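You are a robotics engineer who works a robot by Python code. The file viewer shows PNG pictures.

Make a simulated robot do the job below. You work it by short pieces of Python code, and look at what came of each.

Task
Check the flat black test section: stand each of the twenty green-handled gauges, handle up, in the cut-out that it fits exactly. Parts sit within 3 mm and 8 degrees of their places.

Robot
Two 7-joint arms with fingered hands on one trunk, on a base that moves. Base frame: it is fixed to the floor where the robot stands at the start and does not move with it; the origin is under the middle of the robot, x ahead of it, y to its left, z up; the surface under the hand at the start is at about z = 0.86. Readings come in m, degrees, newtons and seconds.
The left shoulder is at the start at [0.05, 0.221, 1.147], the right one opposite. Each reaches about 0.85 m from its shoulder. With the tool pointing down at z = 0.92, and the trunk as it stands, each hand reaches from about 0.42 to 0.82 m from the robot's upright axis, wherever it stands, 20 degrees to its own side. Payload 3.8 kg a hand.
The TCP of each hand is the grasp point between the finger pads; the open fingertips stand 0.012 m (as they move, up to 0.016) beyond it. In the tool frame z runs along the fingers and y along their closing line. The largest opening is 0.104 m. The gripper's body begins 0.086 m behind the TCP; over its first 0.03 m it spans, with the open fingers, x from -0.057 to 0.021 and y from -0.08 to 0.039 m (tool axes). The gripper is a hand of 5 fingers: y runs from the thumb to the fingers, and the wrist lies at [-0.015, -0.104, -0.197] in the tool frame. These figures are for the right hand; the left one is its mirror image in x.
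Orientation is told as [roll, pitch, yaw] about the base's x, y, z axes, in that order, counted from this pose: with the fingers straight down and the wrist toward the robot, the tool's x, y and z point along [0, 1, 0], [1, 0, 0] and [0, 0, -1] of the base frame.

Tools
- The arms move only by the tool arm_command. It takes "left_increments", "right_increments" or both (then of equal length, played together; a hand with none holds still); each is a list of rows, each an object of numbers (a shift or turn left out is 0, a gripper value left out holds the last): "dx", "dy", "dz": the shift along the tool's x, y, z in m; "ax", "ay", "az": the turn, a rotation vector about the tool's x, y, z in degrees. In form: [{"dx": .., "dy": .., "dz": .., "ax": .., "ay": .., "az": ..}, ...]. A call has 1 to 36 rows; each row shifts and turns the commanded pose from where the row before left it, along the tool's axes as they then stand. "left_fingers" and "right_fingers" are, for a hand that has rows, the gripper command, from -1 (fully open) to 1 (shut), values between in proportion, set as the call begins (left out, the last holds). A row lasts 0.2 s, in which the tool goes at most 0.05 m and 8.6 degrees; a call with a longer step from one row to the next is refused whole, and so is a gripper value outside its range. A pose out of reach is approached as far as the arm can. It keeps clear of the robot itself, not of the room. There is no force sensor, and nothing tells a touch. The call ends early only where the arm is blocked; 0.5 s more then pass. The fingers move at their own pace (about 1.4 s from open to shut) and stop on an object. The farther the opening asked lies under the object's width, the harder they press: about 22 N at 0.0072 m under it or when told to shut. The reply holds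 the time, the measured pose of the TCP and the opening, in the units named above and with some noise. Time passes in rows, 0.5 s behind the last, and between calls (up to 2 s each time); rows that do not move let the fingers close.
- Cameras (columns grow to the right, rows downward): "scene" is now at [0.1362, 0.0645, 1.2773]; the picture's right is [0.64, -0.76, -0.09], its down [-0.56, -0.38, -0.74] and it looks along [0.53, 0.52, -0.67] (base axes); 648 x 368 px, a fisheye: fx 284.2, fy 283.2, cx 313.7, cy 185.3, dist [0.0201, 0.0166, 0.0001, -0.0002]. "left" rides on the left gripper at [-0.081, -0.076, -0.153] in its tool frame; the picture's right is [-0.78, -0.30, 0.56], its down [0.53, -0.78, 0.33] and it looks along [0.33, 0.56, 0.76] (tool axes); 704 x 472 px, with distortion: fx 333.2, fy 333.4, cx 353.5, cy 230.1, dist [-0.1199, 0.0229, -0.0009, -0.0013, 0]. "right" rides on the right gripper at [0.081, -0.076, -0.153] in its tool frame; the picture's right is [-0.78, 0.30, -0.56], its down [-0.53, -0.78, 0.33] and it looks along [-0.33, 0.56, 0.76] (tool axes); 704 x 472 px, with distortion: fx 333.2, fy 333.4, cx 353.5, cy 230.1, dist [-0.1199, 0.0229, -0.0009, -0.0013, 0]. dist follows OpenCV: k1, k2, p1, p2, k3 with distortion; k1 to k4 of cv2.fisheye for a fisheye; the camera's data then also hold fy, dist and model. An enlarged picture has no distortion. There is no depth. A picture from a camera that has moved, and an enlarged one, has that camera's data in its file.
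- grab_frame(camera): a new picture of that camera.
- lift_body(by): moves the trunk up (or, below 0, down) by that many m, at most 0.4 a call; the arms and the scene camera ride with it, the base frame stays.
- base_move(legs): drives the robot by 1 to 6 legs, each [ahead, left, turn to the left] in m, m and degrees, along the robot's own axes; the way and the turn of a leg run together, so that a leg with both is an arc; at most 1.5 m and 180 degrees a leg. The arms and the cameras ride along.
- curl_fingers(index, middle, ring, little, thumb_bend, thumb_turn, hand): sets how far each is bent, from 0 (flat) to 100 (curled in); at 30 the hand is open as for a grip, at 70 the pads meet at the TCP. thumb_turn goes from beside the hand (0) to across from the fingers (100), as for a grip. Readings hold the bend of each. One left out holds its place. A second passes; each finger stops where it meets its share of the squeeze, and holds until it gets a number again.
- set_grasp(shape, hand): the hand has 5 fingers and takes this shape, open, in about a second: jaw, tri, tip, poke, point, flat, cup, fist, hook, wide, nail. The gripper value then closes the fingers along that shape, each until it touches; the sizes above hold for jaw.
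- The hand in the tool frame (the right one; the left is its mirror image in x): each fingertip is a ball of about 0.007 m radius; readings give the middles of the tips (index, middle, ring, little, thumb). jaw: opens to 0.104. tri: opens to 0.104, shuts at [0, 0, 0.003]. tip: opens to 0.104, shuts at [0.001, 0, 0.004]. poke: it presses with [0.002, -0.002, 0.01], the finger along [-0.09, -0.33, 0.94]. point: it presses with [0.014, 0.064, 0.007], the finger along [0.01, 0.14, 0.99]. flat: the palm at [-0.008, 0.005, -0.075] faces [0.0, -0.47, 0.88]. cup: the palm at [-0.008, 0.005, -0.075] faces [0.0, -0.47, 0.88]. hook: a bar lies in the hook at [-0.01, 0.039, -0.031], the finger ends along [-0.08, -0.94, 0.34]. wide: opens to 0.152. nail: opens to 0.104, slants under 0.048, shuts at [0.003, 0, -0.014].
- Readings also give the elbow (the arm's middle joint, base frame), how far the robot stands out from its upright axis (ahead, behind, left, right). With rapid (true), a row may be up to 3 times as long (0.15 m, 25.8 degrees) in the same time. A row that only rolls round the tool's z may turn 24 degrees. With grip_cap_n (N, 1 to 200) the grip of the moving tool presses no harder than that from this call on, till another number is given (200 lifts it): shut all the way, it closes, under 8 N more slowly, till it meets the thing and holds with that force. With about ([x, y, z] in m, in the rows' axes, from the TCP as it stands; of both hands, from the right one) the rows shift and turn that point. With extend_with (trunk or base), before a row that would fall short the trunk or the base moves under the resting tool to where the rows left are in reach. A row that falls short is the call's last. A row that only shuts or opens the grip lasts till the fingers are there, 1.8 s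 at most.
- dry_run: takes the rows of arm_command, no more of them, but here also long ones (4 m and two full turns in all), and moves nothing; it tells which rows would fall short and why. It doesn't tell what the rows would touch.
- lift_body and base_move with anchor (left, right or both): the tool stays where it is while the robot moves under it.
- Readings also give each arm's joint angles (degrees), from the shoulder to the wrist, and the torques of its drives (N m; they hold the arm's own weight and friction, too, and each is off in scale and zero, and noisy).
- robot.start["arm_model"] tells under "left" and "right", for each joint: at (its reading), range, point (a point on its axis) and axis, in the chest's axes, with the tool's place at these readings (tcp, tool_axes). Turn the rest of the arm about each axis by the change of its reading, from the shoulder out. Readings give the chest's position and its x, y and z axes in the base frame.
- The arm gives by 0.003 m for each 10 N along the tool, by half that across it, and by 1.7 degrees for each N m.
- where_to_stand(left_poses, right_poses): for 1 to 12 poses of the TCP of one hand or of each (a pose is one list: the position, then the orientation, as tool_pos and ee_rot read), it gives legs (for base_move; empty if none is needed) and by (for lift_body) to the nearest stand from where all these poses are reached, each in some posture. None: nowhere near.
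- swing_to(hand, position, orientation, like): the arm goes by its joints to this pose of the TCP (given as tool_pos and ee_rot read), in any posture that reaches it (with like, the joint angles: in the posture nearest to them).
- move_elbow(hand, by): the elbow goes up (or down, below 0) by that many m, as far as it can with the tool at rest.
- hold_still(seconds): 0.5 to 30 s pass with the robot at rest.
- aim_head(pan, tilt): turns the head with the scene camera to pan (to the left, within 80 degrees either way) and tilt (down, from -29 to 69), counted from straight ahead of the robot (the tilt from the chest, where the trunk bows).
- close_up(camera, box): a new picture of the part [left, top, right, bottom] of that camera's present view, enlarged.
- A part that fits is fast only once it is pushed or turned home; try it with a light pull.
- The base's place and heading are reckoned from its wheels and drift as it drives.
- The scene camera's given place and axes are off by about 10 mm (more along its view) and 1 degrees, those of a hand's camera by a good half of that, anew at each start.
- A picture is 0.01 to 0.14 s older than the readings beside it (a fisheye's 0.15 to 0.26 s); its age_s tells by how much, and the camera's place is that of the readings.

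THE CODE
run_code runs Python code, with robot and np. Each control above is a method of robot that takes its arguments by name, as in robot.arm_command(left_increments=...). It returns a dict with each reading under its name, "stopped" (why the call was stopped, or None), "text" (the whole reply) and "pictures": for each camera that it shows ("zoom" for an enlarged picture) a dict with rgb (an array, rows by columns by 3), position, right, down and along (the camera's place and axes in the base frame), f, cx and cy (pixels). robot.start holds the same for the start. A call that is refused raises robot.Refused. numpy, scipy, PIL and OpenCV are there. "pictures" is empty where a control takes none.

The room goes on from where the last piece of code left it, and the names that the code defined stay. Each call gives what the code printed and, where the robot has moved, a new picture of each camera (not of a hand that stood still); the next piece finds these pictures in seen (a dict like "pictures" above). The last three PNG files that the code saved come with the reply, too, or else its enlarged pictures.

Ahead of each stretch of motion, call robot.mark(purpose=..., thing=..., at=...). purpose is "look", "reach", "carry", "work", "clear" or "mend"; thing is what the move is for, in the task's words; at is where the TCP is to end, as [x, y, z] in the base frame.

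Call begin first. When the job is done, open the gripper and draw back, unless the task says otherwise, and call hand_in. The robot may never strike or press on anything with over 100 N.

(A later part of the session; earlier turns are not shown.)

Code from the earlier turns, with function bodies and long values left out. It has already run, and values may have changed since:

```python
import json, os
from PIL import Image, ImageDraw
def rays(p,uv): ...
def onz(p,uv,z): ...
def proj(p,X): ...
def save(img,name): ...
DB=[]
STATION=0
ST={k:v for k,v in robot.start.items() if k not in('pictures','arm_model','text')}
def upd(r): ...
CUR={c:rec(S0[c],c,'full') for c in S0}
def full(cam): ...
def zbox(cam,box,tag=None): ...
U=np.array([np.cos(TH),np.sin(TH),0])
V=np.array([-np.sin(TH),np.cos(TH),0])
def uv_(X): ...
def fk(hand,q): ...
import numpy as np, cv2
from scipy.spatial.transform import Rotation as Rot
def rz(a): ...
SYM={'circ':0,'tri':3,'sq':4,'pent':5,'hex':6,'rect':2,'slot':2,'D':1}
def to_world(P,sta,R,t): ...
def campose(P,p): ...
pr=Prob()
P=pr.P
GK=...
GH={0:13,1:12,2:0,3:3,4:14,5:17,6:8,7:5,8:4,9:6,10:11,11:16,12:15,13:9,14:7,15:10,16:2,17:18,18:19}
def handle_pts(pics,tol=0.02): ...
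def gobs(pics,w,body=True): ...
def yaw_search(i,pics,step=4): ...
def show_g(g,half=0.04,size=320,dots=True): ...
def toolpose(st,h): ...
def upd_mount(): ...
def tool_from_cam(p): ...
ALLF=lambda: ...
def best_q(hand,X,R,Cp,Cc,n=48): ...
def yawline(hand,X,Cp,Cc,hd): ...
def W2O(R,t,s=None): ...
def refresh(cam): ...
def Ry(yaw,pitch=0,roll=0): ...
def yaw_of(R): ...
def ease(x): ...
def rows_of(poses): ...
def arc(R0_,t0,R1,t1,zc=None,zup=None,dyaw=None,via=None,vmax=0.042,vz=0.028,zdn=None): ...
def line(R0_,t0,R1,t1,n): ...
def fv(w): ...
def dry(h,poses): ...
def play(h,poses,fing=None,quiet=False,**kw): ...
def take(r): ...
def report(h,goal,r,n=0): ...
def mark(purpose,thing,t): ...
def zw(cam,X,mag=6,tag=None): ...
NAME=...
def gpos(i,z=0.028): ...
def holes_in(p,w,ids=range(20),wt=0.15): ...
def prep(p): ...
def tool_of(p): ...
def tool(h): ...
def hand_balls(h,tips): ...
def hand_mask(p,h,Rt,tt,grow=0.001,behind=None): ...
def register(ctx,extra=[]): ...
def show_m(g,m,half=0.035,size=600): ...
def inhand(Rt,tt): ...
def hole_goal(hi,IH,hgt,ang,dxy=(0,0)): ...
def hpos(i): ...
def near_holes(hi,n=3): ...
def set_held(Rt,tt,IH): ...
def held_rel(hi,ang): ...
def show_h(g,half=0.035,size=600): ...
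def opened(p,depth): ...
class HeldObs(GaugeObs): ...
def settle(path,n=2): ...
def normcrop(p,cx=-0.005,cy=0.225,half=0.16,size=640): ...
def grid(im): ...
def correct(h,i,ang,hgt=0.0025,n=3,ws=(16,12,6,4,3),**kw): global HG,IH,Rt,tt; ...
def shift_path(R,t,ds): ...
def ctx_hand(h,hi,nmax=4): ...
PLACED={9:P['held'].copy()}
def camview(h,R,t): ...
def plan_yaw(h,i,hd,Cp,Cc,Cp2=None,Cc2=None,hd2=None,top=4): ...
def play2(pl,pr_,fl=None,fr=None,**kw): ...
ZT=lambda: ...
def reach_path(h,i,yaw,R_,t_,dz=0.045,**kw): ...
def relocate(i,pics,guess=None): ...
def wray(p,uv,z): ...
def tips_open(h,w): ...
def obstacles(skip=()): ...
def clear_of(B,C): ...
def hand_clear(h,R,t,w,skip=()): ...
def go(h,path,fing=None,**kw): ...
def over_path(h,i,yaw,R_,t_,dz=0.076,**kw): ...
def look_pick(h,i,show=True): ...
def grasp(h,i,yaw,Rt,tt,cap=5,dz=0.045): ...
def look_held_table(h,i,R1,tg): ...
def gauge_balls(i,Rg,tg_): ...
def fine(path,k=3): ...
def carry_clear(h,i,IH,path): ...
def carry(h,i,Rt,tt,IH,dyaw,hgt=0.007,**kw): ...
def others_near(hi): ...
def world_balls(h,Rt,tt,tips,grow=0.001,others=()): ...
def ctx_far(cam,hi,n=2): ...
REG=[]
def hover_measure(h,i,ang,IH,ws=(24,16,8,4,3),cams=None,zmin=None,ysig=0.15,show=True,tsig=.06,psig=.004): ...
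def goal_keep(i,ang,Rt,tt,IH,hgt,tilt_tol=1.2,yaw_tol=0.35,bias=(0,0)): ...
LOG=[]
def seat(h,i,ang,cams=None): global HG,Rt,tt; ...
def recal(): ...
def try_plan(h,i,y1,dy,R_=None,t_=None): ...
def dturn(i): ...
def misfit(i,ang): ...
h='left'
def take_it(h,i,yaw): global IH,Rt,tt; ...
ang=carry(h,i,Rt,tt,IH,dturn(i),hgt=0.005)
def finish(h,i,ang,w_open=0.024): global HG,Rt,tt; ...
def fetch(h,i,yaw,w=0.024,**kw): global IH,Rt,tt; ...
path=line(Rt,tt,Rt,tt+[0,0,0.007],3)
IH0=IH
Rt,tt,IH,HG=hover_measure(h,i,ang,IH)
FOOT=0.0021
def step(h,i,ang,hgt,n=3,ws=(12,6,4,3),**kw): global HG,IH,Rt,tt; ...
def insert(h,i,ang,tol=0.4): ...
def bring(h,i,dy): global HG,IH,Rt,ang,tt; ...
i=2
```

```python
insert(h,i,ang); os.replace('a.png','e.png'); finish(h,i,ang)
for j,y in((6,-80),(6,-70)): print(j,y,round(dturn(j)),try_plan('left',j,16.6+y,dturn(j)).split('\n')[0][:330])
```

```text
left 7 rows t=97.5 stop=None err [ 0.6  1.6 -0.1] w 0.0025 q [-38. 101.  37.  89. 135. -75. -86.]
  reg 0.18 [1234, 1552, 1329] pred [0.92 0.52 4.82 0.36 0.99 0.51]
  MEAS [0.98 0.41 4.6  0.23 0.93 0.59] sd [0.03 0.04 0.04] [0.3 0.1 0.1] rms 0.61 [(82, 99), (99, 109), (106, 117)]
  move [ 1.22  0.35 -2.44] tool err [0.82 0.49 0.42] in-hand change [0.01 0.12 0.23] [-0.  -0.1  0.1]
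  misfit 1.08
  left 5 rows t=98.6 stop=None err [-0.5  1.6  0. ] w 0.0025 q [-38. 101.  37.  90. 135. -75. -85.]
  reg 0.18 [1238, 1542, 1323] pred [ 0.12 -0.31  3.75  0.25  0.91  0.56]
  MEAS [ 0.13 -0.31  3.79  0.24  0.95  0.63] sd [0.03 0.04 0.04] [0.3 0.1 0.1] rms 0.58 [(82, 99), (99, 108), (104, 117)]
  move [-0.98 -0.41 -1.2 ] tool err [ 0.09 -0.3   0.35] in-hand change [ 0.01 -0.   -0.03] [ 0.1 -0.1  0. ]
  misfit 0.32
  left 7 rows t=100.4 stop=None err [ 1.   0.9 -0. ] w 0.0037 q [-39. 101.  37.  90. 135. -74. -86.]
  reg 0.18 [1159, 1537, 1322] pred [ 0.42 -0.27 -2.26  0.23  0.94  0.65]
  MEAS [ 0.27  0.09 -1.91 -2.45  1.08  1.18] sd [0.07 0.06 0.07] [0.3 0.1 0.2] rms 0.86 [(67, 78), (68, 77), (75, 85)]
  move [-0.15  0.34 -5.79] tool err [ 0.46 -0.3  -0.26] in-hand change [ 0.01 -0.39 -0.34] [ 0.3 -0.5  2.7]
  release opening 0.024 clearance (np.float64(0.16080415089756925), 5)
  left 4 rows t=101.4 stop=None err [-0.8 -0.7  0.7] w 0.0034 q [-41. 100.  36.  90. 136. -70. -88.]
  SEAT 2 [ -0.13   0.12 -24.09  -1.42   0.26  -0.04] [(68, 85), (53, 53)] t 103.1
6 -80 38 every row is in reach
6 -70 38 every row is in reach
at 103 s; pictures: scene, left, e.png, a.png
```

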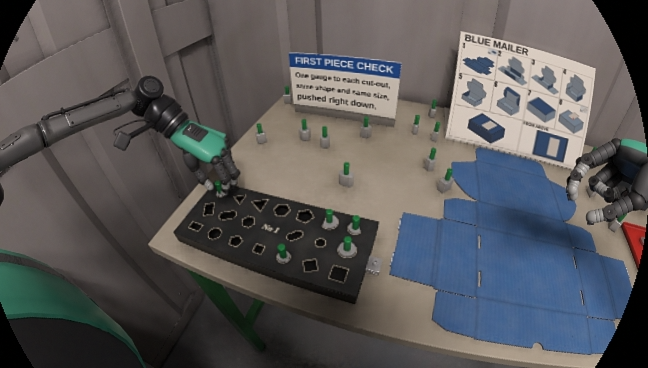

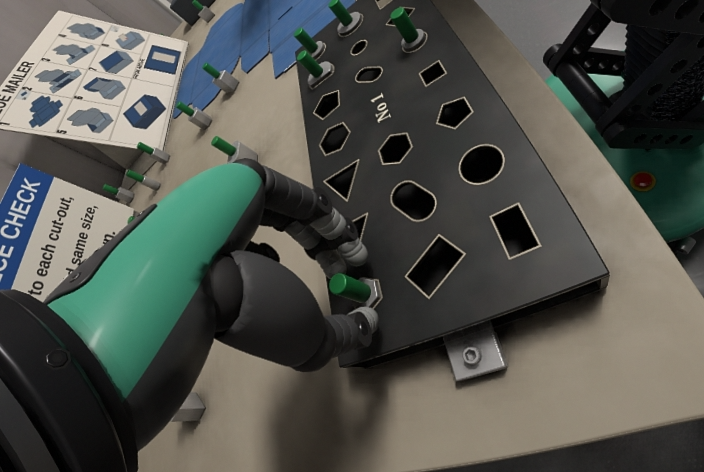

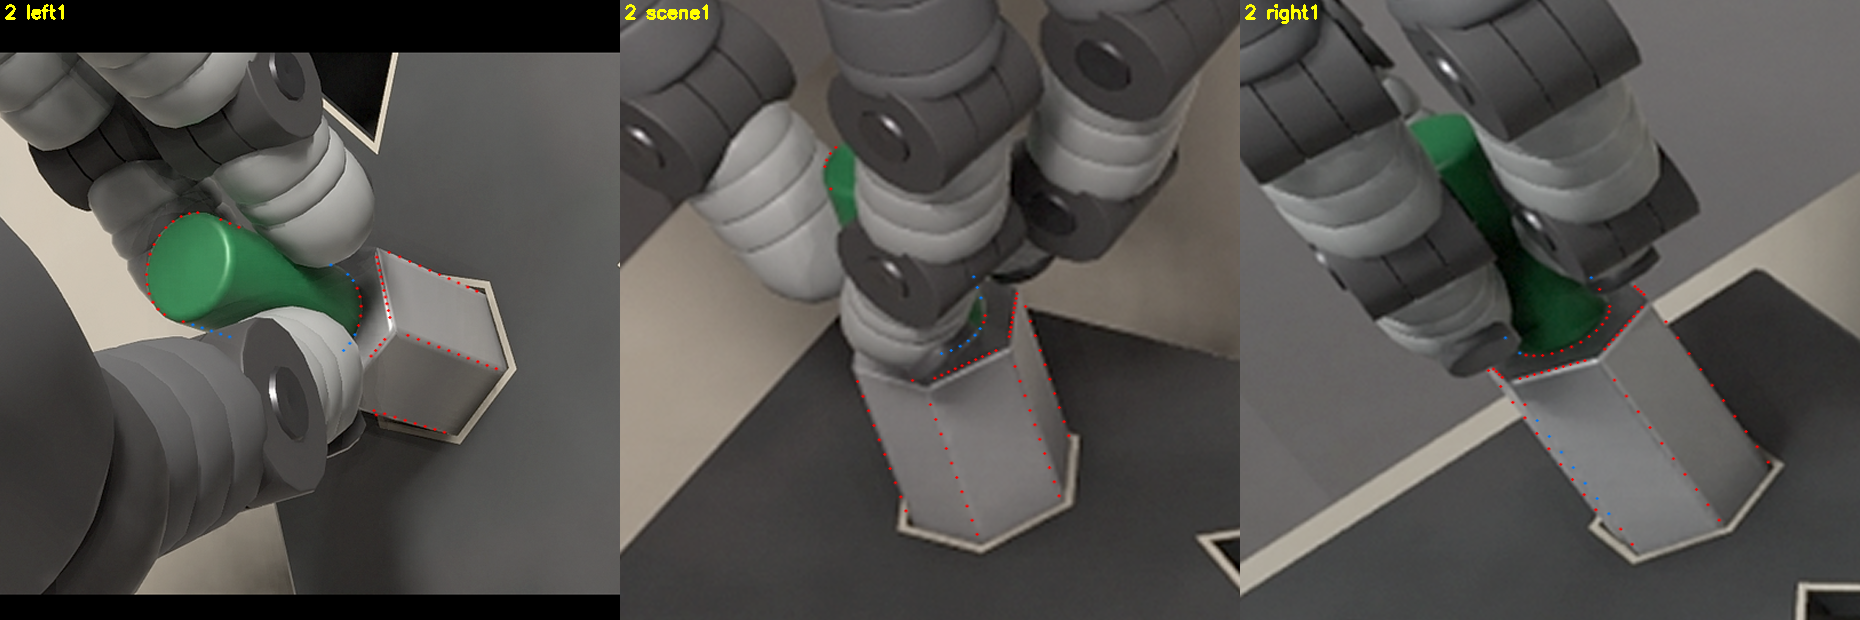

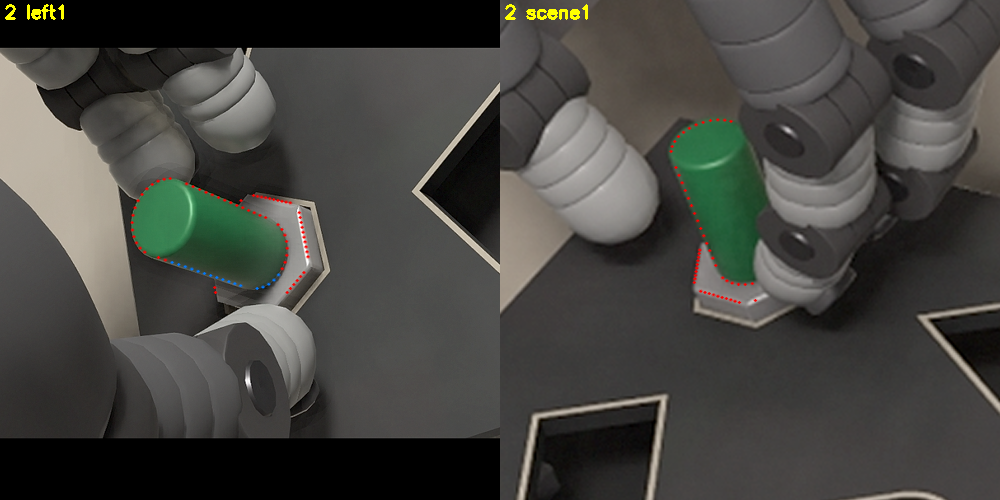

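```python
def tidy(*names):
    ims=[]
    for n in names:
        if os.path.exists(n):
            im=np.array(Image.open(n).convert('RGB')); ims.append(cv2.resize(im,None,fx=300/im.shape[0],fy=300/im.shape[0],interpolation=cv2.INTER_AREA)); os.remove(n)
    if ims: save(np.hstack(ims),'sum.png')
def cycle(h,i,yaw,dy=None):
    dy=dturn(i) if dy is None else dy
    t=try_plan(h,i,yaw,dy); assert t.startswith('every'),t
    fetch(h,i,yaw); place(h,i,dy)
def place(h,i,dy):
    bring(h,i,dy); insert(h,i,ang); os.replace('a.png','e.png'); finish(h,i,ang); tidy('e.png','a.png')
    if os.path.exists('p.png'): os.remove('p.png')
i=6; cycle('left',6,16.6-78)
```

```text
reach gauge 6 clearance on the way 5.5 (g2), at the grasp 107.0 (g7)
  left 14 rows t=106.1 stop=None err [ 0.3  0.4 -0.8] w 0.0231 q [-59. 140.  51.  76. 150. -54. -69.]
  handle in tool frame [ 0.2  1.  35. ] view [ 0.4  1.6 -1.2 -0.   0.  -1.3] rms 0.88 130 / 144
  left 4 rows t=107.3 stop=None err [ 0.5 -0.   0.1] w 0.0231 q [-63. 140.  51.  75. 150. -51. -71.]
  shut t 108.8 0.0039 [[-0.009, 0.0083, 0.0043], [0.0077, 0.0084, 0.0043]] [-0.0005, -0.0108, 0.003] [69.0, 69.0, 98.0, 99.0, 67.0, 100.0]
  moved by grip [ 0.  -0.4  0.5] [ 1.7  0.  -0.3] handle in tool [-0.4  0.3  3.5] rms 0.74 95 / 105
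  carry: yaw -61 -> -25, clearance 44.1 mm to gauge 2
  left 17 rows t=112.3 stop=None err [ 1.   0.3 -1.4] w 0.0023 q [-20.  67.  38. 123.  91. -74. -24.]
  reg 0.13 [958, 1447, 1500] pred [ 0.99 -0.29  7.31 -0.29  0.01  0.11]
  MEAS [1.15 1.43 6.17 3.07 1.7  1.43] sd [0.04 0.04 0.05] [0.2 0.1 0.1] rms 0.75 [(92, 103), (104, 117), (98, 115)]
  misfit 2.22
  left 7 rows t=113.8 stop=None err [-0.8 -0.1  0. ] w 0.0023 q [-20.  65.  38. 122.  94. -74. -29.]
  reg 0.18 [979, 1437, 1537] pred [-0.19 -0.08  4.34  0.38 -0.17 -0.1 ]
  MEAS [-0.29  0.06  4.33  0.31  0.06  0.1 ] sd [0.04 0.04 0.05] [0.2 0.1 0.1] rms 0.68 [(87, 103), (104, 116), (103, 114)]
  move [-2.28 -0.01 -1.77] tool err [-0.27  0.05 -0.06] in-hand change [ 0.07 -0.15  0.  ] [0.3 0.1 0.1]
  misfit 0.32
  left 5 rows t=114.9 stop=None err [-0.7  0.9 -0.1] w 0.0023 q [-20.  65.  38. 122.  94. -74. -29.]
  reg 0.18 [988, 1440, 1514] pred [-0.1   0.21  3.55  0.31  0.1   0.12]
  MEAS [-0.11  0.24  3.56  0.38  0.1   0.1 ] sd [0.04 0.04 0.05] [0.2 0.1 0.1] rms 0.68 [(88, 103), (107, 117), (103, 114)]
  move [ 0.29 -0.06 -0.93] tool err [-0.09  0.19  0.15] in-hand change [ 0.02 -0.02 -0.01] [-0.   0.  -0.1]
  misfit 0.24
  left 7 rows t=116.4 stop=None err [-1.5  0.4 -0.7] w 0.0023 q [-20.  64.  37. 121.  94. -74. -30.]
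  reg 0.17 [973, 1424, 1496] pred [-0.29  0.07 -2.18 -0.12  0.07  0.14]
  MEAS [-0.28  0.05 -2.15  0.18  0.12  0.13] sd [0.06 0.06 0.07] [0.3 0.1 0.1] rms 0.81 [(63, 76), (82, 89), (75, 86)]
  move [ 0.11 -0.22 -5.56] tool err [-0.26  0.1  -0.18] in-hand change [-0.01  0.02 -0.03] [ 0.   0.1 -0.3]
  release opening 0.024 clearance (np.float64(0.03367016609719425), 2)
  left 4 rows t=117.5 stop=None err [-0.9  0.1  0.2] w 0.0023 q [-21.  63.  34. 121.  92. -71. -32.]
  SEAT 6 [ -0.02   0.11 -23.79   0.22  -0.03   0.29] [(74, 88), (90, 90)] t 119.2
at 119 s; pictures: scene, left, sum.png
```

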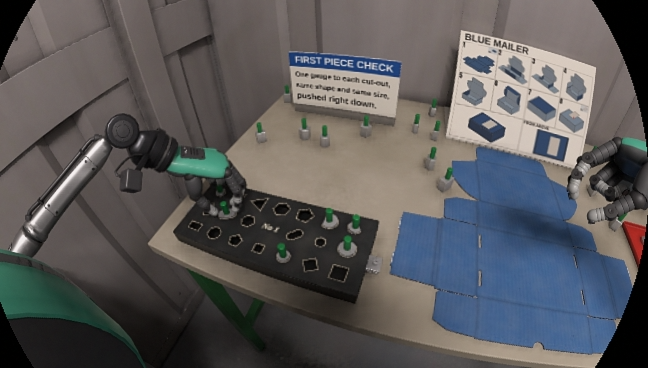

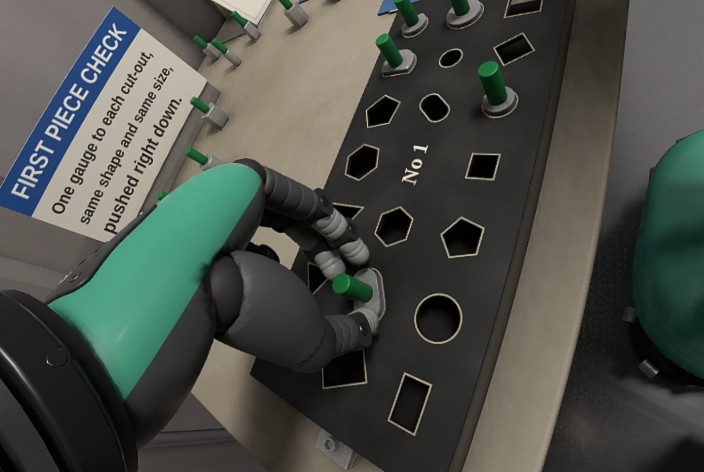

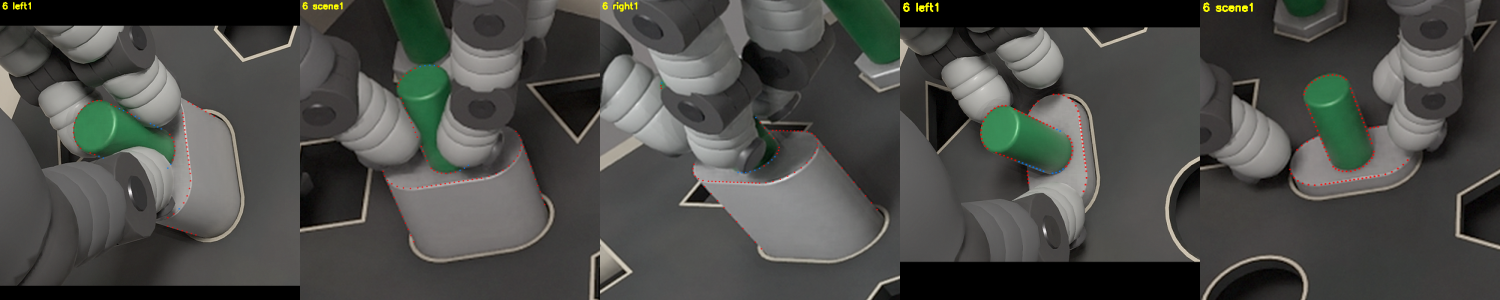

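```python
def insert(h,i,ang,tol=0.42):
    m=held_rel(GH[i],ang)
    for k in range(3):
        if misfit(i,ang)<tol and m[2]<5.2: break
        big=abs(m[3])>3 or np.hypot(m[4],m[5])>2.5
        hg=min(m[2]/1000,0.0042 if big else 0.0035) if k==0 else max(0.003,min(0.0034,m[2]/1000-0.0004))
        m=step(h,i,ang,max(hg,0.003),n=4 if big else 3 if k==0 else 2,tilt_tol=1.2 if k==0 else 2.0); print('  misfit %.2f'%misfit(i,ang))
        assert np.abs(LOG[-1][6][:2]).max()<1.6,'tilted in the fingers'
        if m[2]<FOOT*1000-0.4 and misfit(i,ang)<0.7: break
    assert misfit(i,ang)<0.7
    mark('work',NAME[i],tt-[0,0,0.027]); m=step(h,i,ang,-0.002,ws=(24,12,6,4,3),tilt_tol=2.5)
    assert m[2]<-0.6 and np.hypot(m[4],m[5])<3,'not entered'
import io,contextlib
def brief(f,*a,**k):
    b=io.StringIO()
    try:
        with contextlib.redirect_stdout(b): f(*a,**k)
    except BaseException:
        print(b.getvalue()); raise
    for l in b.getvalue().split('\n'):
        if any(s in l for s in('reach','carry','SEAT','moved by','release')): print(l[:130])
        elif 'MEAS' in l: print(l.split('sd')[0],l.split('rms')[1][:5])
    print('  q',ST[a[0]+'_joint angles'])
i=13; brief(cycle,'left',13,16.6-42)
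```

```text
reach gauge 13 clearance on the way 5.1 (g6), at the grasp 45.7 (g14)
  left 22 rows t=120.9 stop=stopped in row 1 (left hand): the arm was blocked; the commanded pose is now the measured one err [-388.5  242.1  -26.1] w 0.0219 q [-23.  65.  36. 121.  93. -70. -32.]
t: 120.9
left_tool_pos: [0.0668, 0.7334, 0.9124]
left_ee_rot: [-1.0, -1.2, -29.0]
left_width: 0.0219
left_shape: tri
left_bend: [60.0, 61.0, 95.0, 96.0, 61.0, 100.0]
left_fingertips: [[-0.0081, 0.0186, 0.0052], [0.0095, 0.0193, 0.0043], [0.0239, -0.0071, -0.0558], [0.0356, -0.0074, -0.0624], [-0.0002, -0.0207, 0.0038]]
left_joint angles: [-23.0, 65.0, 36.3, 120.8, 93.3, -70.3, -32.1]
left_joint to

Traceback (most recent call last):
  File "code61", line 18, in brief
    with contextlib.redirect_stdout(b): f(*a,**k)
                                        ~^^^^^^^^
  File "code60", line 11, in cycle
    fetch(h,i,yaw); place(h,i,dy)
    ~~~~~^^^^^^^^^
  File "code53", line 7, in fetch
    mark('reach',NAME[i],gpos(i,0.045)); go(h,path,fv(w) if abs(ST[h+'_width']-w)>0.0035 else None)
                                         ~~^^^^^^^^^^^^^^^^^^^^^^^^^^^^^^^^^^^^^^^^^^^^^^^^^^^^^^^^
  File "code42", line 8, in go
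    if r['stopped']: print(r['text'][:400]); raise RuntimeError('stopped')
                                             ^^^^^^^^^^^^^^^^^^^^^^^^^^^^^
RuntimeError: stopped
at 121 s; pictures: scene
```

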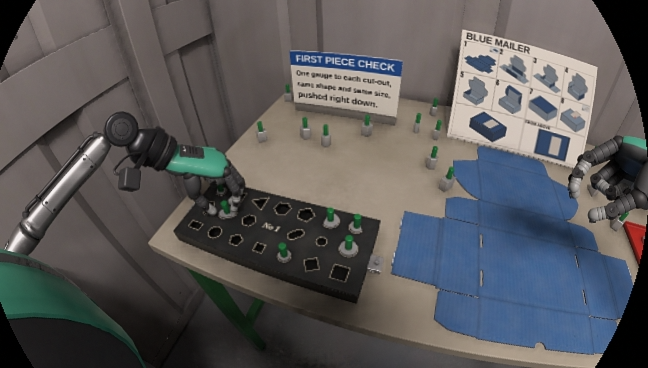

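```python
for k,v in ST.items():
    if k.startswith('left') or k in('robot x, y, heading','stands out','chest position','chest axes','stopped'): print(k,v)
print('elbow uv',uv_(np.array(ST['left_elbow'])))
seen_=set()
for p in DB:
    s=p['st']
    if s['t']>105 and s['t'] not in seen_: seen_.add(s['t']); print(s['t'],uv_(np.array(s['left_elbow']))[0],s['left_joint torques'],s['robot x, y, heading'],s['stands out'])
pl=full('left'); prr=full('right'); save(np.hstack([pl['rgb'],prr['rgb']]),'a.png')
```

```text
stopped stopped in row 1 (left hand): the arm was blocked; the commanded pose is now the measured one
left_tool_pos [0.0668, 0.7334, 0.9124]
left_ee_rot [-1.0, -1.2, -29.0]
left_width 0.0219
left_shape tri
left_bend [60.0, 61.0, 95.0, 96.0, 61.0, 100.0]
left_fingertips [[-0.0081, 0.0186, 0.0052], [0.0095, 0.0193, 0.0043], [0.0239, -0.0071, -0.0558], [0.0356, -0.0074, -0.0624], [-0.0002, -0.0207, 0.0038]]
left_joint angles [-23.0, 65.0, 36.3, 120.8, 93.3, -70.3, -32.1]
left_joint torques [9.07, 6.98, 7.17, 0.88, 0.46, 0.51, -0.05]
left_elbow [-0.3415, 0.7629, 1.0417]
robot x, y, heading [-0.2163, 0.2894, 17.0]
stands out [0.493, 0.348, 0.563, 0.577]
chest position [-0.2016, 0.2888, 1.1518]
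chest axes [[0.9475, 0.2868, -0.1413], [-0.2897, 0.9571, 0.0004], [0.1354, 0.0406, 0.99]]
left joints allow a turn about the tool's z of [160.0, -190.0]
elbow uv [[-0.1035  0.8294  1.0417]]
106.1 [0.1602 0.7262 1.2236] [21.99, 0.81, 7.61, -3.13, 0.68, 0.32, -0.09] [-0.211, 0.2826, 16.6] [0.647, 0.348, 0.47, 0.577]
107.3 [0.1625 0.7224 1.2108] [22.51, 0.43, 7.29, -3.35, 0.61, 0.31, -0.05] [-0.211, 0.2825, 16.6] [0.648, 0.348, 0.468, 0.577]
108.8 [0.1625 0.7224 1.2108] [22.24, 1.02, 7.38, -3.41, 0.72, 0.26, -0.03] [-0.211, 0.2826, 16.6] [0.648, 0.348, 0.468, 0.577]
112.3 [-0.0906  0.8335  1.0494] [9.23, 7.29, 8.18, 1.03, 0.43, 0.6, 0.02] [-0.211, 0.2825, 16.6] [0.493, 0.348, 0.567, 0.577]
113.8 [-0.1002  0.826   1.0413] [9.5, 7.86, 7.53, 1.0, 0.51, 0.65, 0.02] [-0.211, 0.2825, 16.6] [0.493, 0.348, 0.563, 0.577]
114.9 [-0.1002  0.826   1.0413] [9.28, 7.68, 8.12, 1.08, 0.56, 0.61, -0.01] [-0.211, 0.2825, 16.6] [0.493, 0.348, 0.563, 0.577]
116.4 [-0.0982  0.826   1.0403] [9.05, 7.39, 7.82, 1.0, 0.6, 0.56, 0.0] [-0.211, 0.2825, 16.6] [0.493, 0.348, 0.562, 0.577]
117.5 [-0.1     0.8256  1.0347] [8.78, 6.96, 7.52, 1.15, 0.44, 0.51, -0.02] [-0.211, 0.2826, 16.6] [0.493, 0.348, 0.56, 0.577]
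119.2 [-0.1     0.8244  1.0356] [8.48, 7.17, 7.27, 1.13, 0.48, 0.55, -0.02] [-0.211, 0.2825, 16.6] [0.493, 0.348, 0.56, 0.577]
120.9 [-0.1035  0.8294  1.0417] [9.07, 6.98, 7.17, 0.88, 0.46, 0.51, -0.05] [-0.2163, 0.2894, 17.0] [0.493, 0.348, 0.563, 0.577]
at 121 s; pictures: a.png
```

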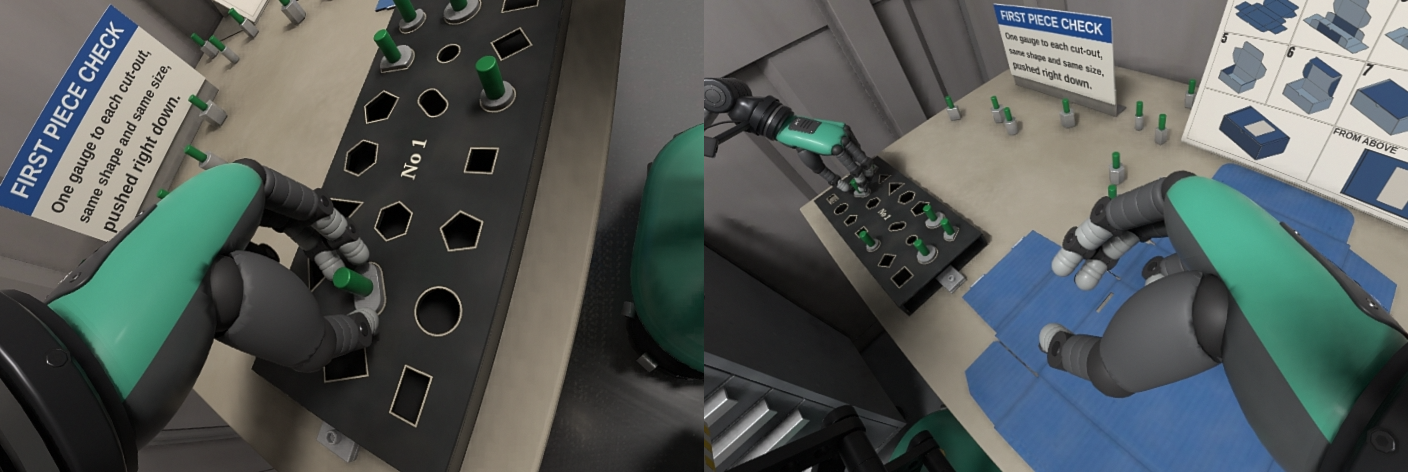

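```python
p_old=[p for p in DB if p['cam']=='left' and p['st']['t']==119.2 and 'view' in p][0]; s_old=[p for p in DB if p['cam']=='scene' and p['st']['t']==119.2 and 'view' in p][0]
R0_,t0_=tool_of(p_old); old6=PLACED[6].copy()
m=seat('left',6,P['h8'][2]+np.round((old6[3]-P['h8'][2])/np.pi)*np.pi)
print('tool shift',((tt-t0_)*1000).round(2),np.degrees(Rot.from_matrix(Rt@R0_.T).as_rotvec()).round(2),'handle in tool',(Rt.T@(np.r_[PLACED[6][:2],ZT()+0.045]-tt)*1000).round(1))
a,b=campose(P,s_old),campose(P,prep(CUR['scene'])); print('scene shift',((b[1]-a[1])*1000).round(2),np.degrees(Rot.from_matrix(b[0]@a[0].T).as_rotvec()).round(2),P[CUR['scene']['view']]*1000)
path=settle(over_path('left',13,16.6-42,R0_,t0_),1); print(rows_of(path)[:4])
z=zbox('right',[0,280,200,470]); z2=zbox('scene',[0,100,200,300]); save(np.hstack([z['rgb'],cv2.resize(z2['rgb'],(474,474))]),'b.png'); os.remove('a.png')
```

```text
SEAT 6 [  0.21  -0.01 -23.95   0.15  -0.21   0.16] [(71, 85), (90, 90)] t 120.9
tool shift [-2.33  2.71  0.42] [ 0.55  0.4  -0.19] handle in tool [-1.   4.4  4.9]
scene shift [ 0.23  2.24 -2.22] [-0.08  0.04  0.12] [ 0.      0.7185 -0.7276 -0.7635 -0.8468  0.3931]
[{'dx': -0.00026, 'dy': 0.000446, 'dz': -0.012859, 'ax': 0.0, 'ay': 0.0, 'az': 0.0}, {'dx': -0.000535, 'dy': 0.001232, 'dz': -0.025493, 'ax': 0.001523, 'ay': 0.00089, 'az': -0.002564}, {'dx': -0.000561, 'dy': 0.006163, 'dz': -0.01203, 'ax': 0.02514, 'ay': 0.014704, 'az': -0.042325}, {'dx': -0.000699, 'dy': 0.012621, 'dz': 0.000446, 'ax': 0.055254, 'ay': 0.032405, 'az': -0.09308}]
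at 121 s; pictures: b.png
```

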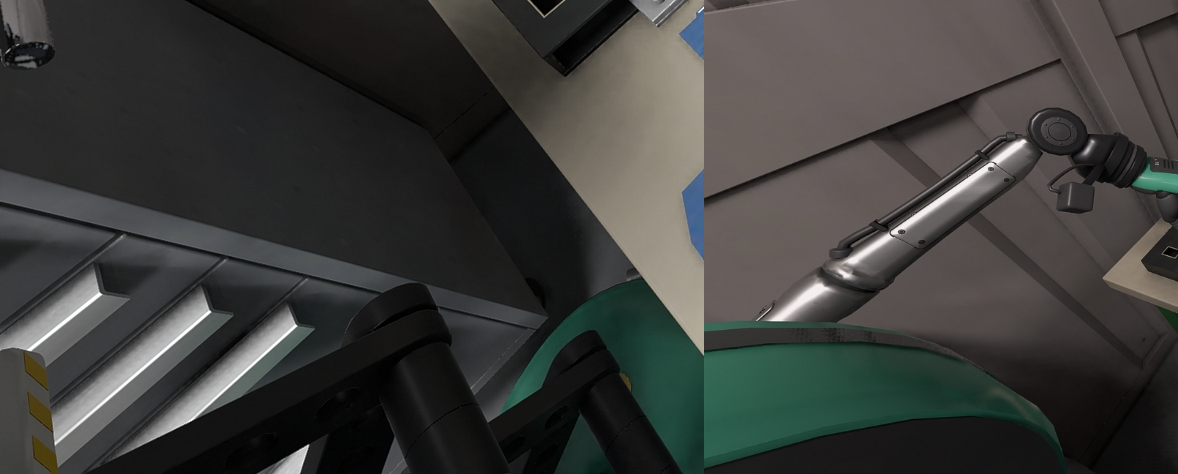

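```python
zc_=[p for p in DB if p['cam']=='scene' and p['st']['t']==1.5 and p['tag'] is None][0]
d=rays(z,[(0,172),(545,316)]); n=np.cross(d[0],d[1]); n/=np.linalg.norm(n); print('plane normal',n)
for px in((378,118),(385,100),(390,50)):
    r_=rays(zc_,[px])[0]; s=((z['position']-zc_['position'])@n)/(r_@n); X=zc_['position']+s*r_; print(px,uv_(X))
for zz in(0,0.1,0.15): print(zz,uv_(onz(z,[(545,318),(425,125)],zz)))
Cc=np.array(ST['chest axes']).T; Cp=np.array(ST['chest position'])
Pt,Rr_,J=fk('left',ST['left_joint angles']); print([uv_(Cc@j[0]+Cp)[0].round(3) for j in J])
Rt,tt=tool('left')
for dz in(0.013,0.05): print(robot.dry_run(left_increments=rows_of([(Rt,tt),(Rt,tt+[0,0,dz])]))['text'].split('\n')[0])
p=CUR['right']; print(proj(p,[np.array(ST['left_elbow'])]))
z3_=zbox('right',[0,170,150,330]); save(z3_['rgb'],'b.png')
```

```text
plane normal [-0.6759 -0.7369  0.004 ]
(378, 118) [[-0.1072  0.6932  0.962 ]]
(385, 100) [[-0.0449  0.5881  1.0485]]
(390, 50) [[0.0274 0.4662 1.1721]]
0 [[-0.1482  0.7502  0.    ]
 [-0.1491  1.2707  0.    ]]
0.1 [[-0.116   0.6967  0.1   ]
 [-0.1168  1.1755  0.1   ]]
0.15 [[-0.0999  0.67    0.15  ]
 [-0.1007  1.1279  0.15  ]]
[array([-0.069,  0.487,  1.147]), array([-0.068,  0.556,  1.147]), array([-0.087,  0.635,  1.115]), array([-0.103,  0.828,  1.042]), array([0.005, 0.829, 1.057]), array([0.215, 0.772, 1.107]), array([0.238, 0.747, 1.063])]
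every row is in reach
every row is in reach
[[-181.8136  238.1229]]
at 121 s; pictures: scene, b.png
```

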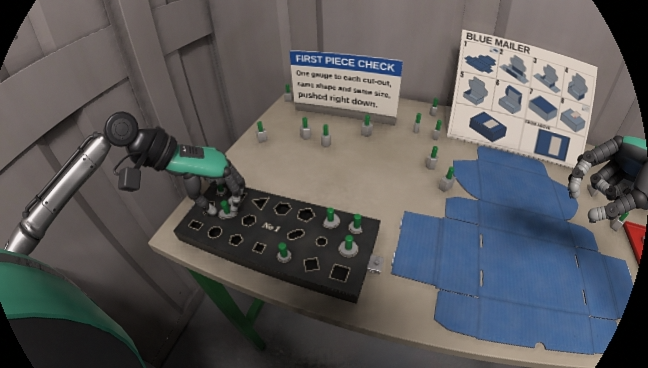

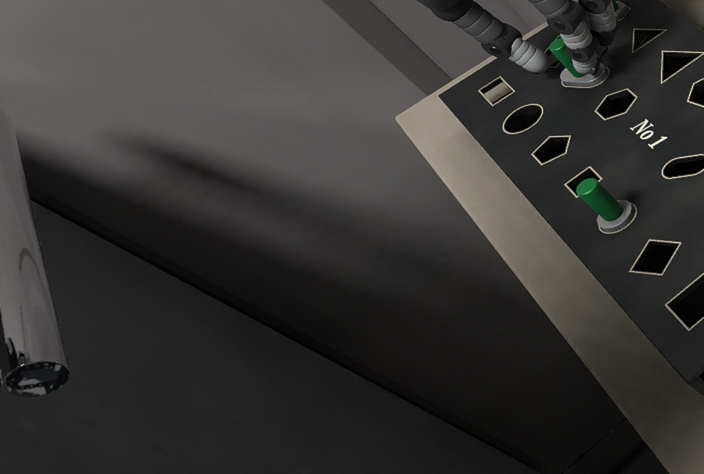

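```python
CH_OFF=np.array([0.0125,0.001,1.151]); CH_R=np.array([[0.99,0,-0.141],[0,1,0],[0.141,0,0.99]]).T
def chest_at(u,v,hd,dz=0):
    Rz_=rz(np.radians(hd)); return u*U+v*V+Rz_@CH_OFF+[0,0,dz],Rz_@CH_R
def mq(h,X,y,ch):
    q,m=best_q(h,X,Ry(y),*ch,n=36); return m
def plan2(h,i,sa,sb=None,stepy=15):
    sb=sb or sa; ca,cb=chest_at(*sa),chest_at(*sb); k=GK[i]; hi=GH[i]; out=[]
    ys=range(-120,121,stepy); A={y:mq(h,gpos(i,0.045),sa[2]+y,ca) for y in ys}
    d0=np.degrees(P['h%d'%hi][2]-P['g%d'%i][3]); cache={}
    ds=[d for d in (np.arange(-105,106,stepy) if k=='circ' else d0+360/SYM[k]*np.arange(-12,13)) if abs(d)<=125]
    for y in ys:
        if A[y]<3: continue
        for d in ds:
            y2=round(sa[2]+y+d)
            if abs(y2-sb[2])>135: continue
            if y2 not in cache: cache[y2]=min(mq(h,hpos(hi)+[0,0,0.021],y2,cb),mq(h,hpos(hi)+[0,0,0.095],y2,cb))
            if cache[y2]>=3: out.append((min(A[y],cache[y2],20)-abs(d)/15,y,round(d),round(A[y]),round(cache[y2])))
    return max(out)[1:] if out else None
todo=[j for j in GK if j not in PLACED and j not in(15,16,17)]
for sa in((-0.04,0.27,17),(0.0,0.27,17),(-0.02,0.2,27)):
    print(sa)
    for h_ in('left','right'): print(' ',h_,{j:plan2(h_,j,sa) for j in todo})
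for j in(12,18):
    for y in(0,20,40):
        X=gpos(j,0.045); w=robot.where_to_stand(left_poses=[[*map(float,X),0,0,17.+y]]); print(j,y,w['text'])
```

```text
(-0.04, 0.27, 17)
  left {0: (0, -44, 48, 19), 3: (-45, -16, 32, 19), 4: (-60, 0, 24, 19), 8: (-15, -67, 38, 22), 10: (0, -105, 15, 17), 11: (-15, -76, 16, 13), 12: None, 13: (-60, -21, 25, 22), 14: (-105, 68, 7, 23), 18: None}
  right {0: None, 3: None, 4: None, 8: None, 10: None, 11: None, 12: None, 13: None, 14: None, 18: None}
(0.0, 0.27, 17)
  left {0: (0, -44, 52, 17), 3: (-75, -16, 21, 22), 4: (-60, 0, 26, 14), 8: (-45, -67, 31, 23), 10: (-45, -90, 20, 16), 11: (-30, -76, 21, 10), 12: None, 13: (-90, -21, 13, 9), 14: None, 18: None}
  right {0: None, 3: None, 4: None, 8: None, 10: None, 11: (15, 104, 19, 4), 12: None, 13: None, 14: None, 18: None}
(-0.02, 0.2, 27)
  left {0: (30, -44, 35, 21), 3: (-30, -16, 33, 21), 4: (-45, 0, 32, 24), 8: (0, -67, 31, 24), 10: None, 11: (-15, -76, 9, 19), 12: None, 13: (-75, -21, 22, 24), 14: (-105, 68, 7, 31), 18: None}
  right {0: None, 3: None, 4: None, 8: None, 10: None, 11: None, 12: None, 13: None, 14: None, 18: None}
12 0 legs: [[0.15, 0.0, 0.0], [0.0, 0.0, -60.0]]
by: 0.0
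12 20 legs: [[0.15, 0.0, 0.0], [0.0, 0.0, -60.0]]
by: 0.0
12 40 legs: [[0.15, -0.075, 0.0], [0.0, 0.0, -60.0]]
by: 0.0
18 0 legs: [[0.15, 0.0, 0.0], [0.0, 0.0, -30.0]]
by: 0.0
18 20 legs: [[0.15, 0.0, 0.0], [0.0, 0.0, -30.0]]
by: 0.0
18 40 legs: [[0.15, 0.0, 0.0], [0.0, 0.0, -30.0]]
by: 0.0
at 121 s; pictures: scene
```

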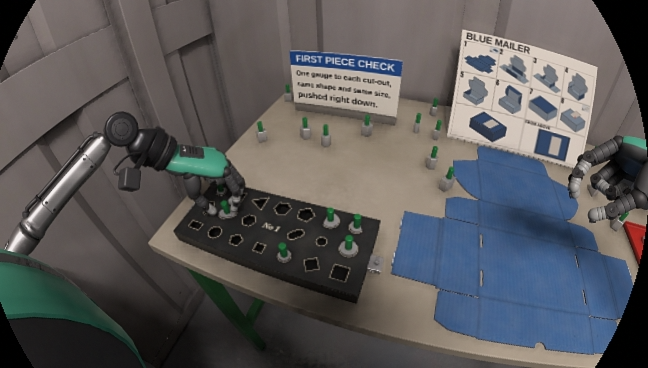

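```python
h='left'; Rt,tt=tool(h); c=np.r_[PLACED[6][:2],0]; c[2]=tt[2]
path=[(Rt,tt)]+[(Rt,tt+(c-tt)*f+[0,0,z]) for f,z in((0.4,0.003),(0.9,0.012),(1,0.03),(1,0.055),(1,0.075),(1,0.088),(1,0.092))]
mark('mend','left arm, clear of the cabinet',path[-1][1]); go(h,path); print('elbow',uv_(np.array(ST['left_elbow'])))
def base_world():
    Cc=np.array(ST['chest axes']).T; Cp=np.array(ST['chest position']); R,t=to_world(P,STATION,Cc,Cp); hd=np.degrees(np.arctan2(-R[0,1],R[1,1]))
    b=t-rz(np.radians(hd))@CH_OFF; return b[0],b[1],hd
def drive_uv(u,v,hd,via=(),**kw):
    global STATION
    x0,y0,h0=base_world(); legs=[]
    for (u_,v_,hd_) in list(via)+[(u,v,hd)]:
        B=u_*U+v_*V; th=np.radians(hd_-h0); a=np.radians(h0)+th/2; d=B[:2]-[x0,y0]; s=np.sinc(th/2/np.pi)
        legs.append([round(float((np.cos(a)*d[0]+np.sin(a)*d[1])/s),4),round(float((-np.sin(a)*d[0]+np.cos(a)*d[1])/s),4),round(float(hd_-h0),2)]); x0,y0,h0=B[0],B[1],hd_
    r=upd(robot.base_move(legs=legs,**kw)); STATION+=1
    for c in('scene','left','right'): refresh(c)
    x,y,hh=base_world(); print('legs',legs,'->',uv_([x,y,0])[0,:2],round(hh,1),r['stopped'],'t',r['t']); return r
mark('reach',NAME[13],gpos(13,0.045)); r=drive_uv(-0.04,0.27,17)
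```

```text
left 7 rows t=122.6 stop=None err [-0.3  0.3 -0.4] w 0.0219 q [-16.  71.  43. 121. 101. -79. -24.]
elbow [[-0.0772  0.8385  1.0677]]
legs [[0.0809, -0.0645, 0.15]] -> [-0.0384  0.2693] 16.9 None t 124.3
at 124 s; pictures: scene, right, left
```

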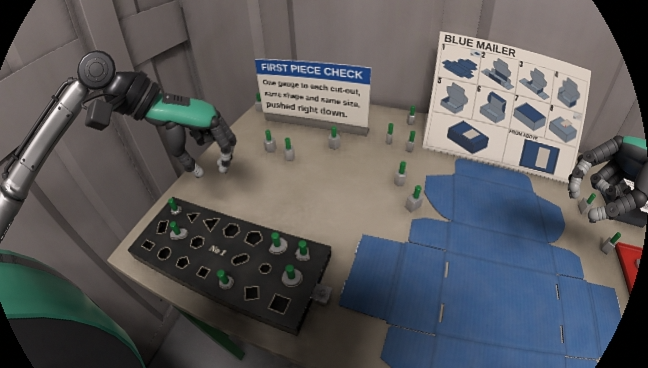

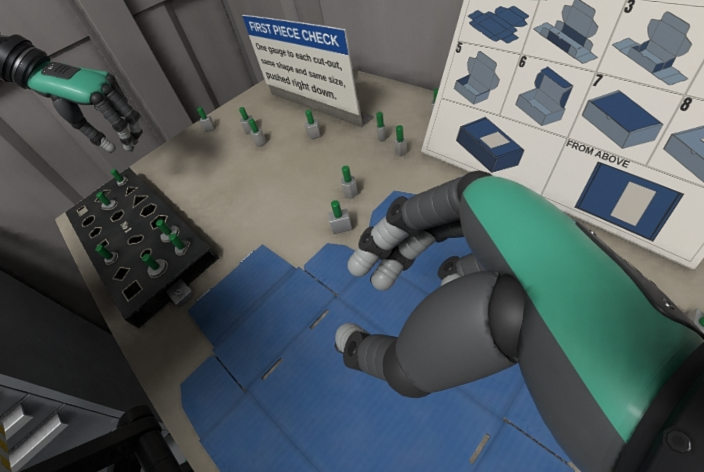

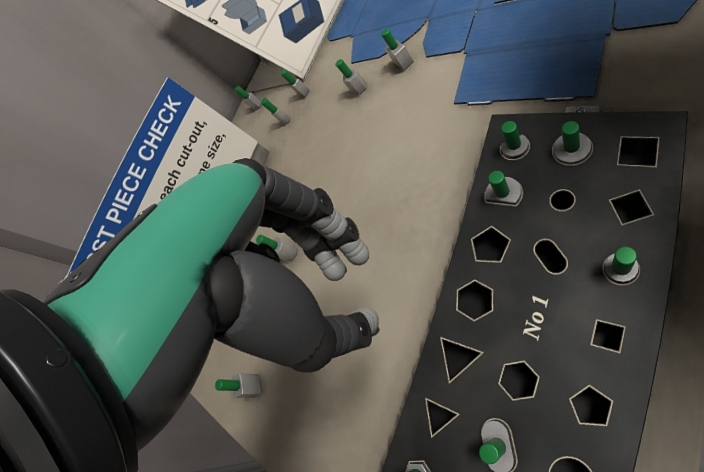

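```python
def register_station(ctx):
    s='sta%d'%STATION; N=register(ctx,[s]); REG.append(N)
    print('station',STATION,P[s],'rms %.2f'%pr.rms,{c:sum(g.n for g in N if g.p['cam']==c) for c in('scene','left','right')},[(P[v]*1000).round(1) for v in {p['view'] for p in ctx}])
ctx=[zw('scene',hpos(k),6,('h',k)) for k in(9,18)]+[zw('left',hpos(k),2.5,('h',k)) for k in(3,11,15)]+[zw('right',hpos(k),6,('h',k)) for k in(9,18)]
register_station([p for p in ctx if p is not None])
def check_gauges(ids,cams=('scene','right','left')):
    for i in ids:
        ps=[p for p in (zw(c,gpos(i),6,('g',i)) for c in cams) if p is not None]; hp=handle_pts(ps,0.03)
        print(i,[(g.p['cam'],round(float(np.linalg.norm(g.res(P))/g.p['f']*np.linalg.norm(gpos(i)-g.p['position'])*1000),1)) for g in hp],end='; ')
    print()
check_gauges([0,3,4,8,10,11,12,13,14],('scene','right'))
for j,y,d in((13,-60,None),(3,-45,None),(4,-60,0),(8,-15,-66.3),(0,0,None),(0,-20,None)):
    d=dturn(j) if d is None else d; print(j,y,round(d),try_plan('left',j,17+y,d).split('\n')[0][:200])
```

```text
station 2 [-0.0019  0.001   0.0015] rms 0.15 {'scene': 915, 'left': 911, 'right': 964} [array([ 0.9, -0.8, -0.3, -0.3, -0.6,  0.9]), array([ 0.3, -0.4, -0.3,  1.2, -0.3,  0.2]), array([ 1.3,  1.4, -1.5, -1.9,  0.4, -1.4])]
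0 [('right', 4.4)]; 3 [('scene', 3.5), ('right', 4.1)]; 4 [('scene', 3.5), ('right', 4.0)]; 8 [('scene', 3.5), ('right', 3.5)]; 10 [('scene', 3.9), ('right', 3.5)]; 11 [('scene', 3.9), ('right', 3.4)]; 12 [('scene', 4.4), ('right', 2.9)]; 13 [('scene', 3.2), ('right', 2.8)]; 14 [('scene', 3.0), ('right', 2.2)]; 
13 -60 -21 every row is in reach
3 -45 -16 every row is in reach
4 -60 0 every row is in reach
8 -15 -66 every row is in reach
0 0 -44 every row is in reach
0 -20 -44 every row is in reach
at 124 s; pictures: scene, 887_zoom.png, 888_zoom.png, 889_zoom.png
```

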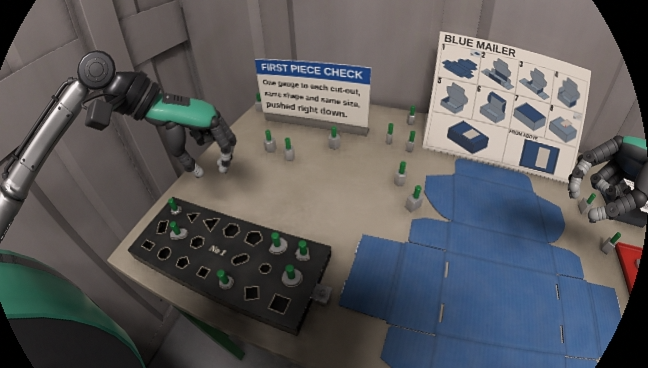

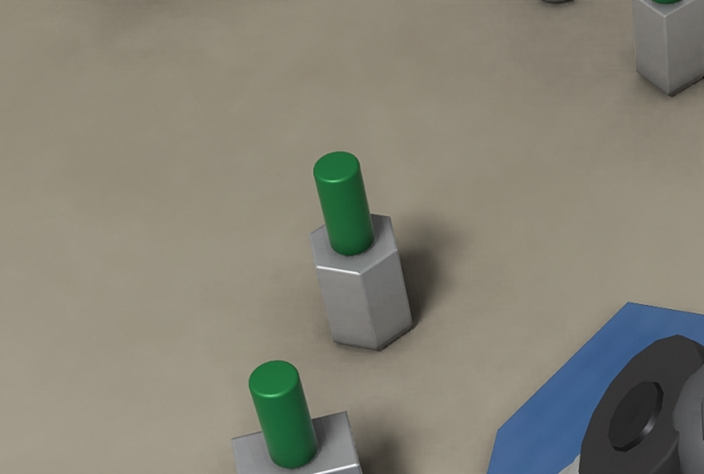

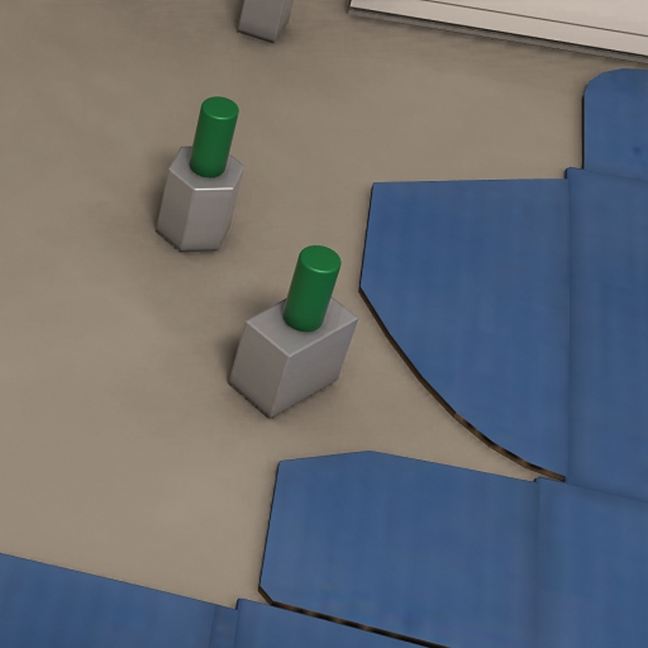

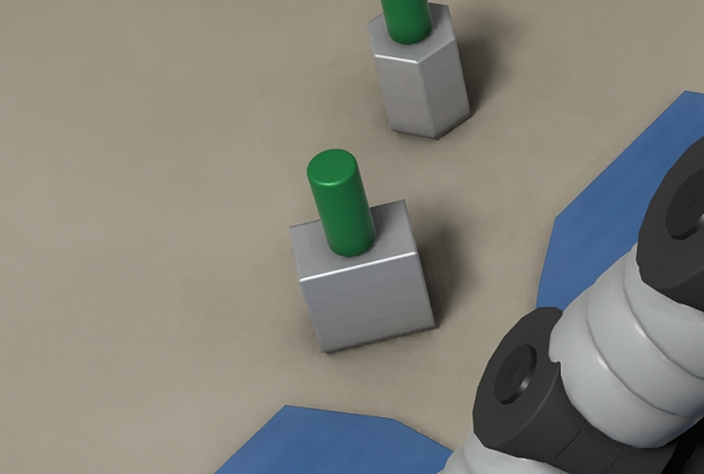

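```python
def hfn(i): return lambda P: np.r_[P['g%d'%i][:2],P['zt'][0]+0.0408]
_go=go
def go(h,path,fing=None,**kw):
    r=_go(h,path,fing,**kw); e=uv_(np.array(ST[h+'_elbow']))[0]
    if h=='left' and e[0]<-0.02 and e[1]>0.6 and e[2]<1.1: print('  reach note: elbow near cabinet',e)
    return r
i=3; brief(cycle,'left',3,17-45); print(uv_(np.array(ST['left_elbow'])))
```

```text
reach gauge 3 clearance on the way 15.4 (g3), at the grasp 30.3 (g4)
  left 11 rows t=126.8 stop=None err [-1.9  0.9 -0.8] w 0.0219 q [-61. 131.  46.  56. 151. -54. -63.]
  handle in tool frame [ 0.8  1.  34.6] view [ 0.   0.4 -0.1 -0.2 -1.1  0.1] rms 0.94 135 / 145
  left 4 rows t=128.0 stop=None err [-1.9  1.4  0.5] w 0.0219 q [-64. 131.  46.  55. 152. -51. -64.]
  shut t 129.5 0.0029 [[-0.0089, 0.0068, 0.0048], [0.0082, 0.0079, 0.0045]] [0.0, -0.0114, 0.0032] [69.0, 69.0, 98.0, 99.0, 67.0, 100.0]
  moved by grip [-0.1 -0.1  0.1] [0.8 0.5 0.2] handle in tool [-0.4  0.3  3.9] rms 0.84 98 / 104
  carry: yaw -28 -> -45, clearance 32.8 mm to gauge 4
  left 18 rows t=133.3 stop=None err [-1.9  1.3  0.8] w 0.0011 q [-20.  66.  37. 124. 101. -79. -40.]
  reg 0.15 [771, 1473, 928] pred [-0.28  0.02  7.97  0.01 -0.29  0.08]
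  MEAS [-0.16  2.08  6.8   1.03  2.73  0.36] sd [0.04 0.04 0.05] [0.2 0.1 0.1] rms 0.93 [(90, 101), (115, 121), (112, 125)]
  misfit 2.21
  left 7 rows t=134.8 stop=None err [-2.3  1.2 -0.5] w 0.0023 q [-19.  66.  36. 123. 103. -79. -43.]
  reg 0.15 [751, 1464, 917] pred [ 0.5   0.87  4.39  0.18  0.16 -0.16]
  MEAS [-0.54  2.06  4.77  3.92  2.18  1.14] sd [0.04 0.04 0.04] [0.2 0.1 0.1] rms 0.88 [(83, 103), (106, 113), (111, 124)]
  move [-0.12  0.12 -2.59] tool err [0.36 0.74 0.19] in-hand change [ 0.09 -1.56 -0.45] [ 2.2  0.7 -3.8]
  misfit 2.57

Traceback (most recent call last):
  File "code61", line 18, in brief
    with contextlib.redirect_stdout(b): f(*a,**k)
                                        ~^^^^^^^^
  File "code60", line 11, in cycle
    fetch(h,i,yaw); place(h,i,dy)
                    ~~~~~^^^^^^^^
  File "code60", line 13, in place
    bring(h,i,dy); insert(h,i,ang); os.replace('a.png','e.png'); finish(h,i,ang); tidy('e.png','a.png')
                   ~~~~~~^^^^^^^^^
  File "code61", line 9, in insert
    assert np.abs(LOG[-1][6][:2]).max()<1.6,'tilted in the fingers'
           ^^^^^^^^^^^^^^^^^^^^^^^^^^^^^^^^
AssertionError: tilted in the fingers
at 135 s; pictures: scene, left, p.png, a.png
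```

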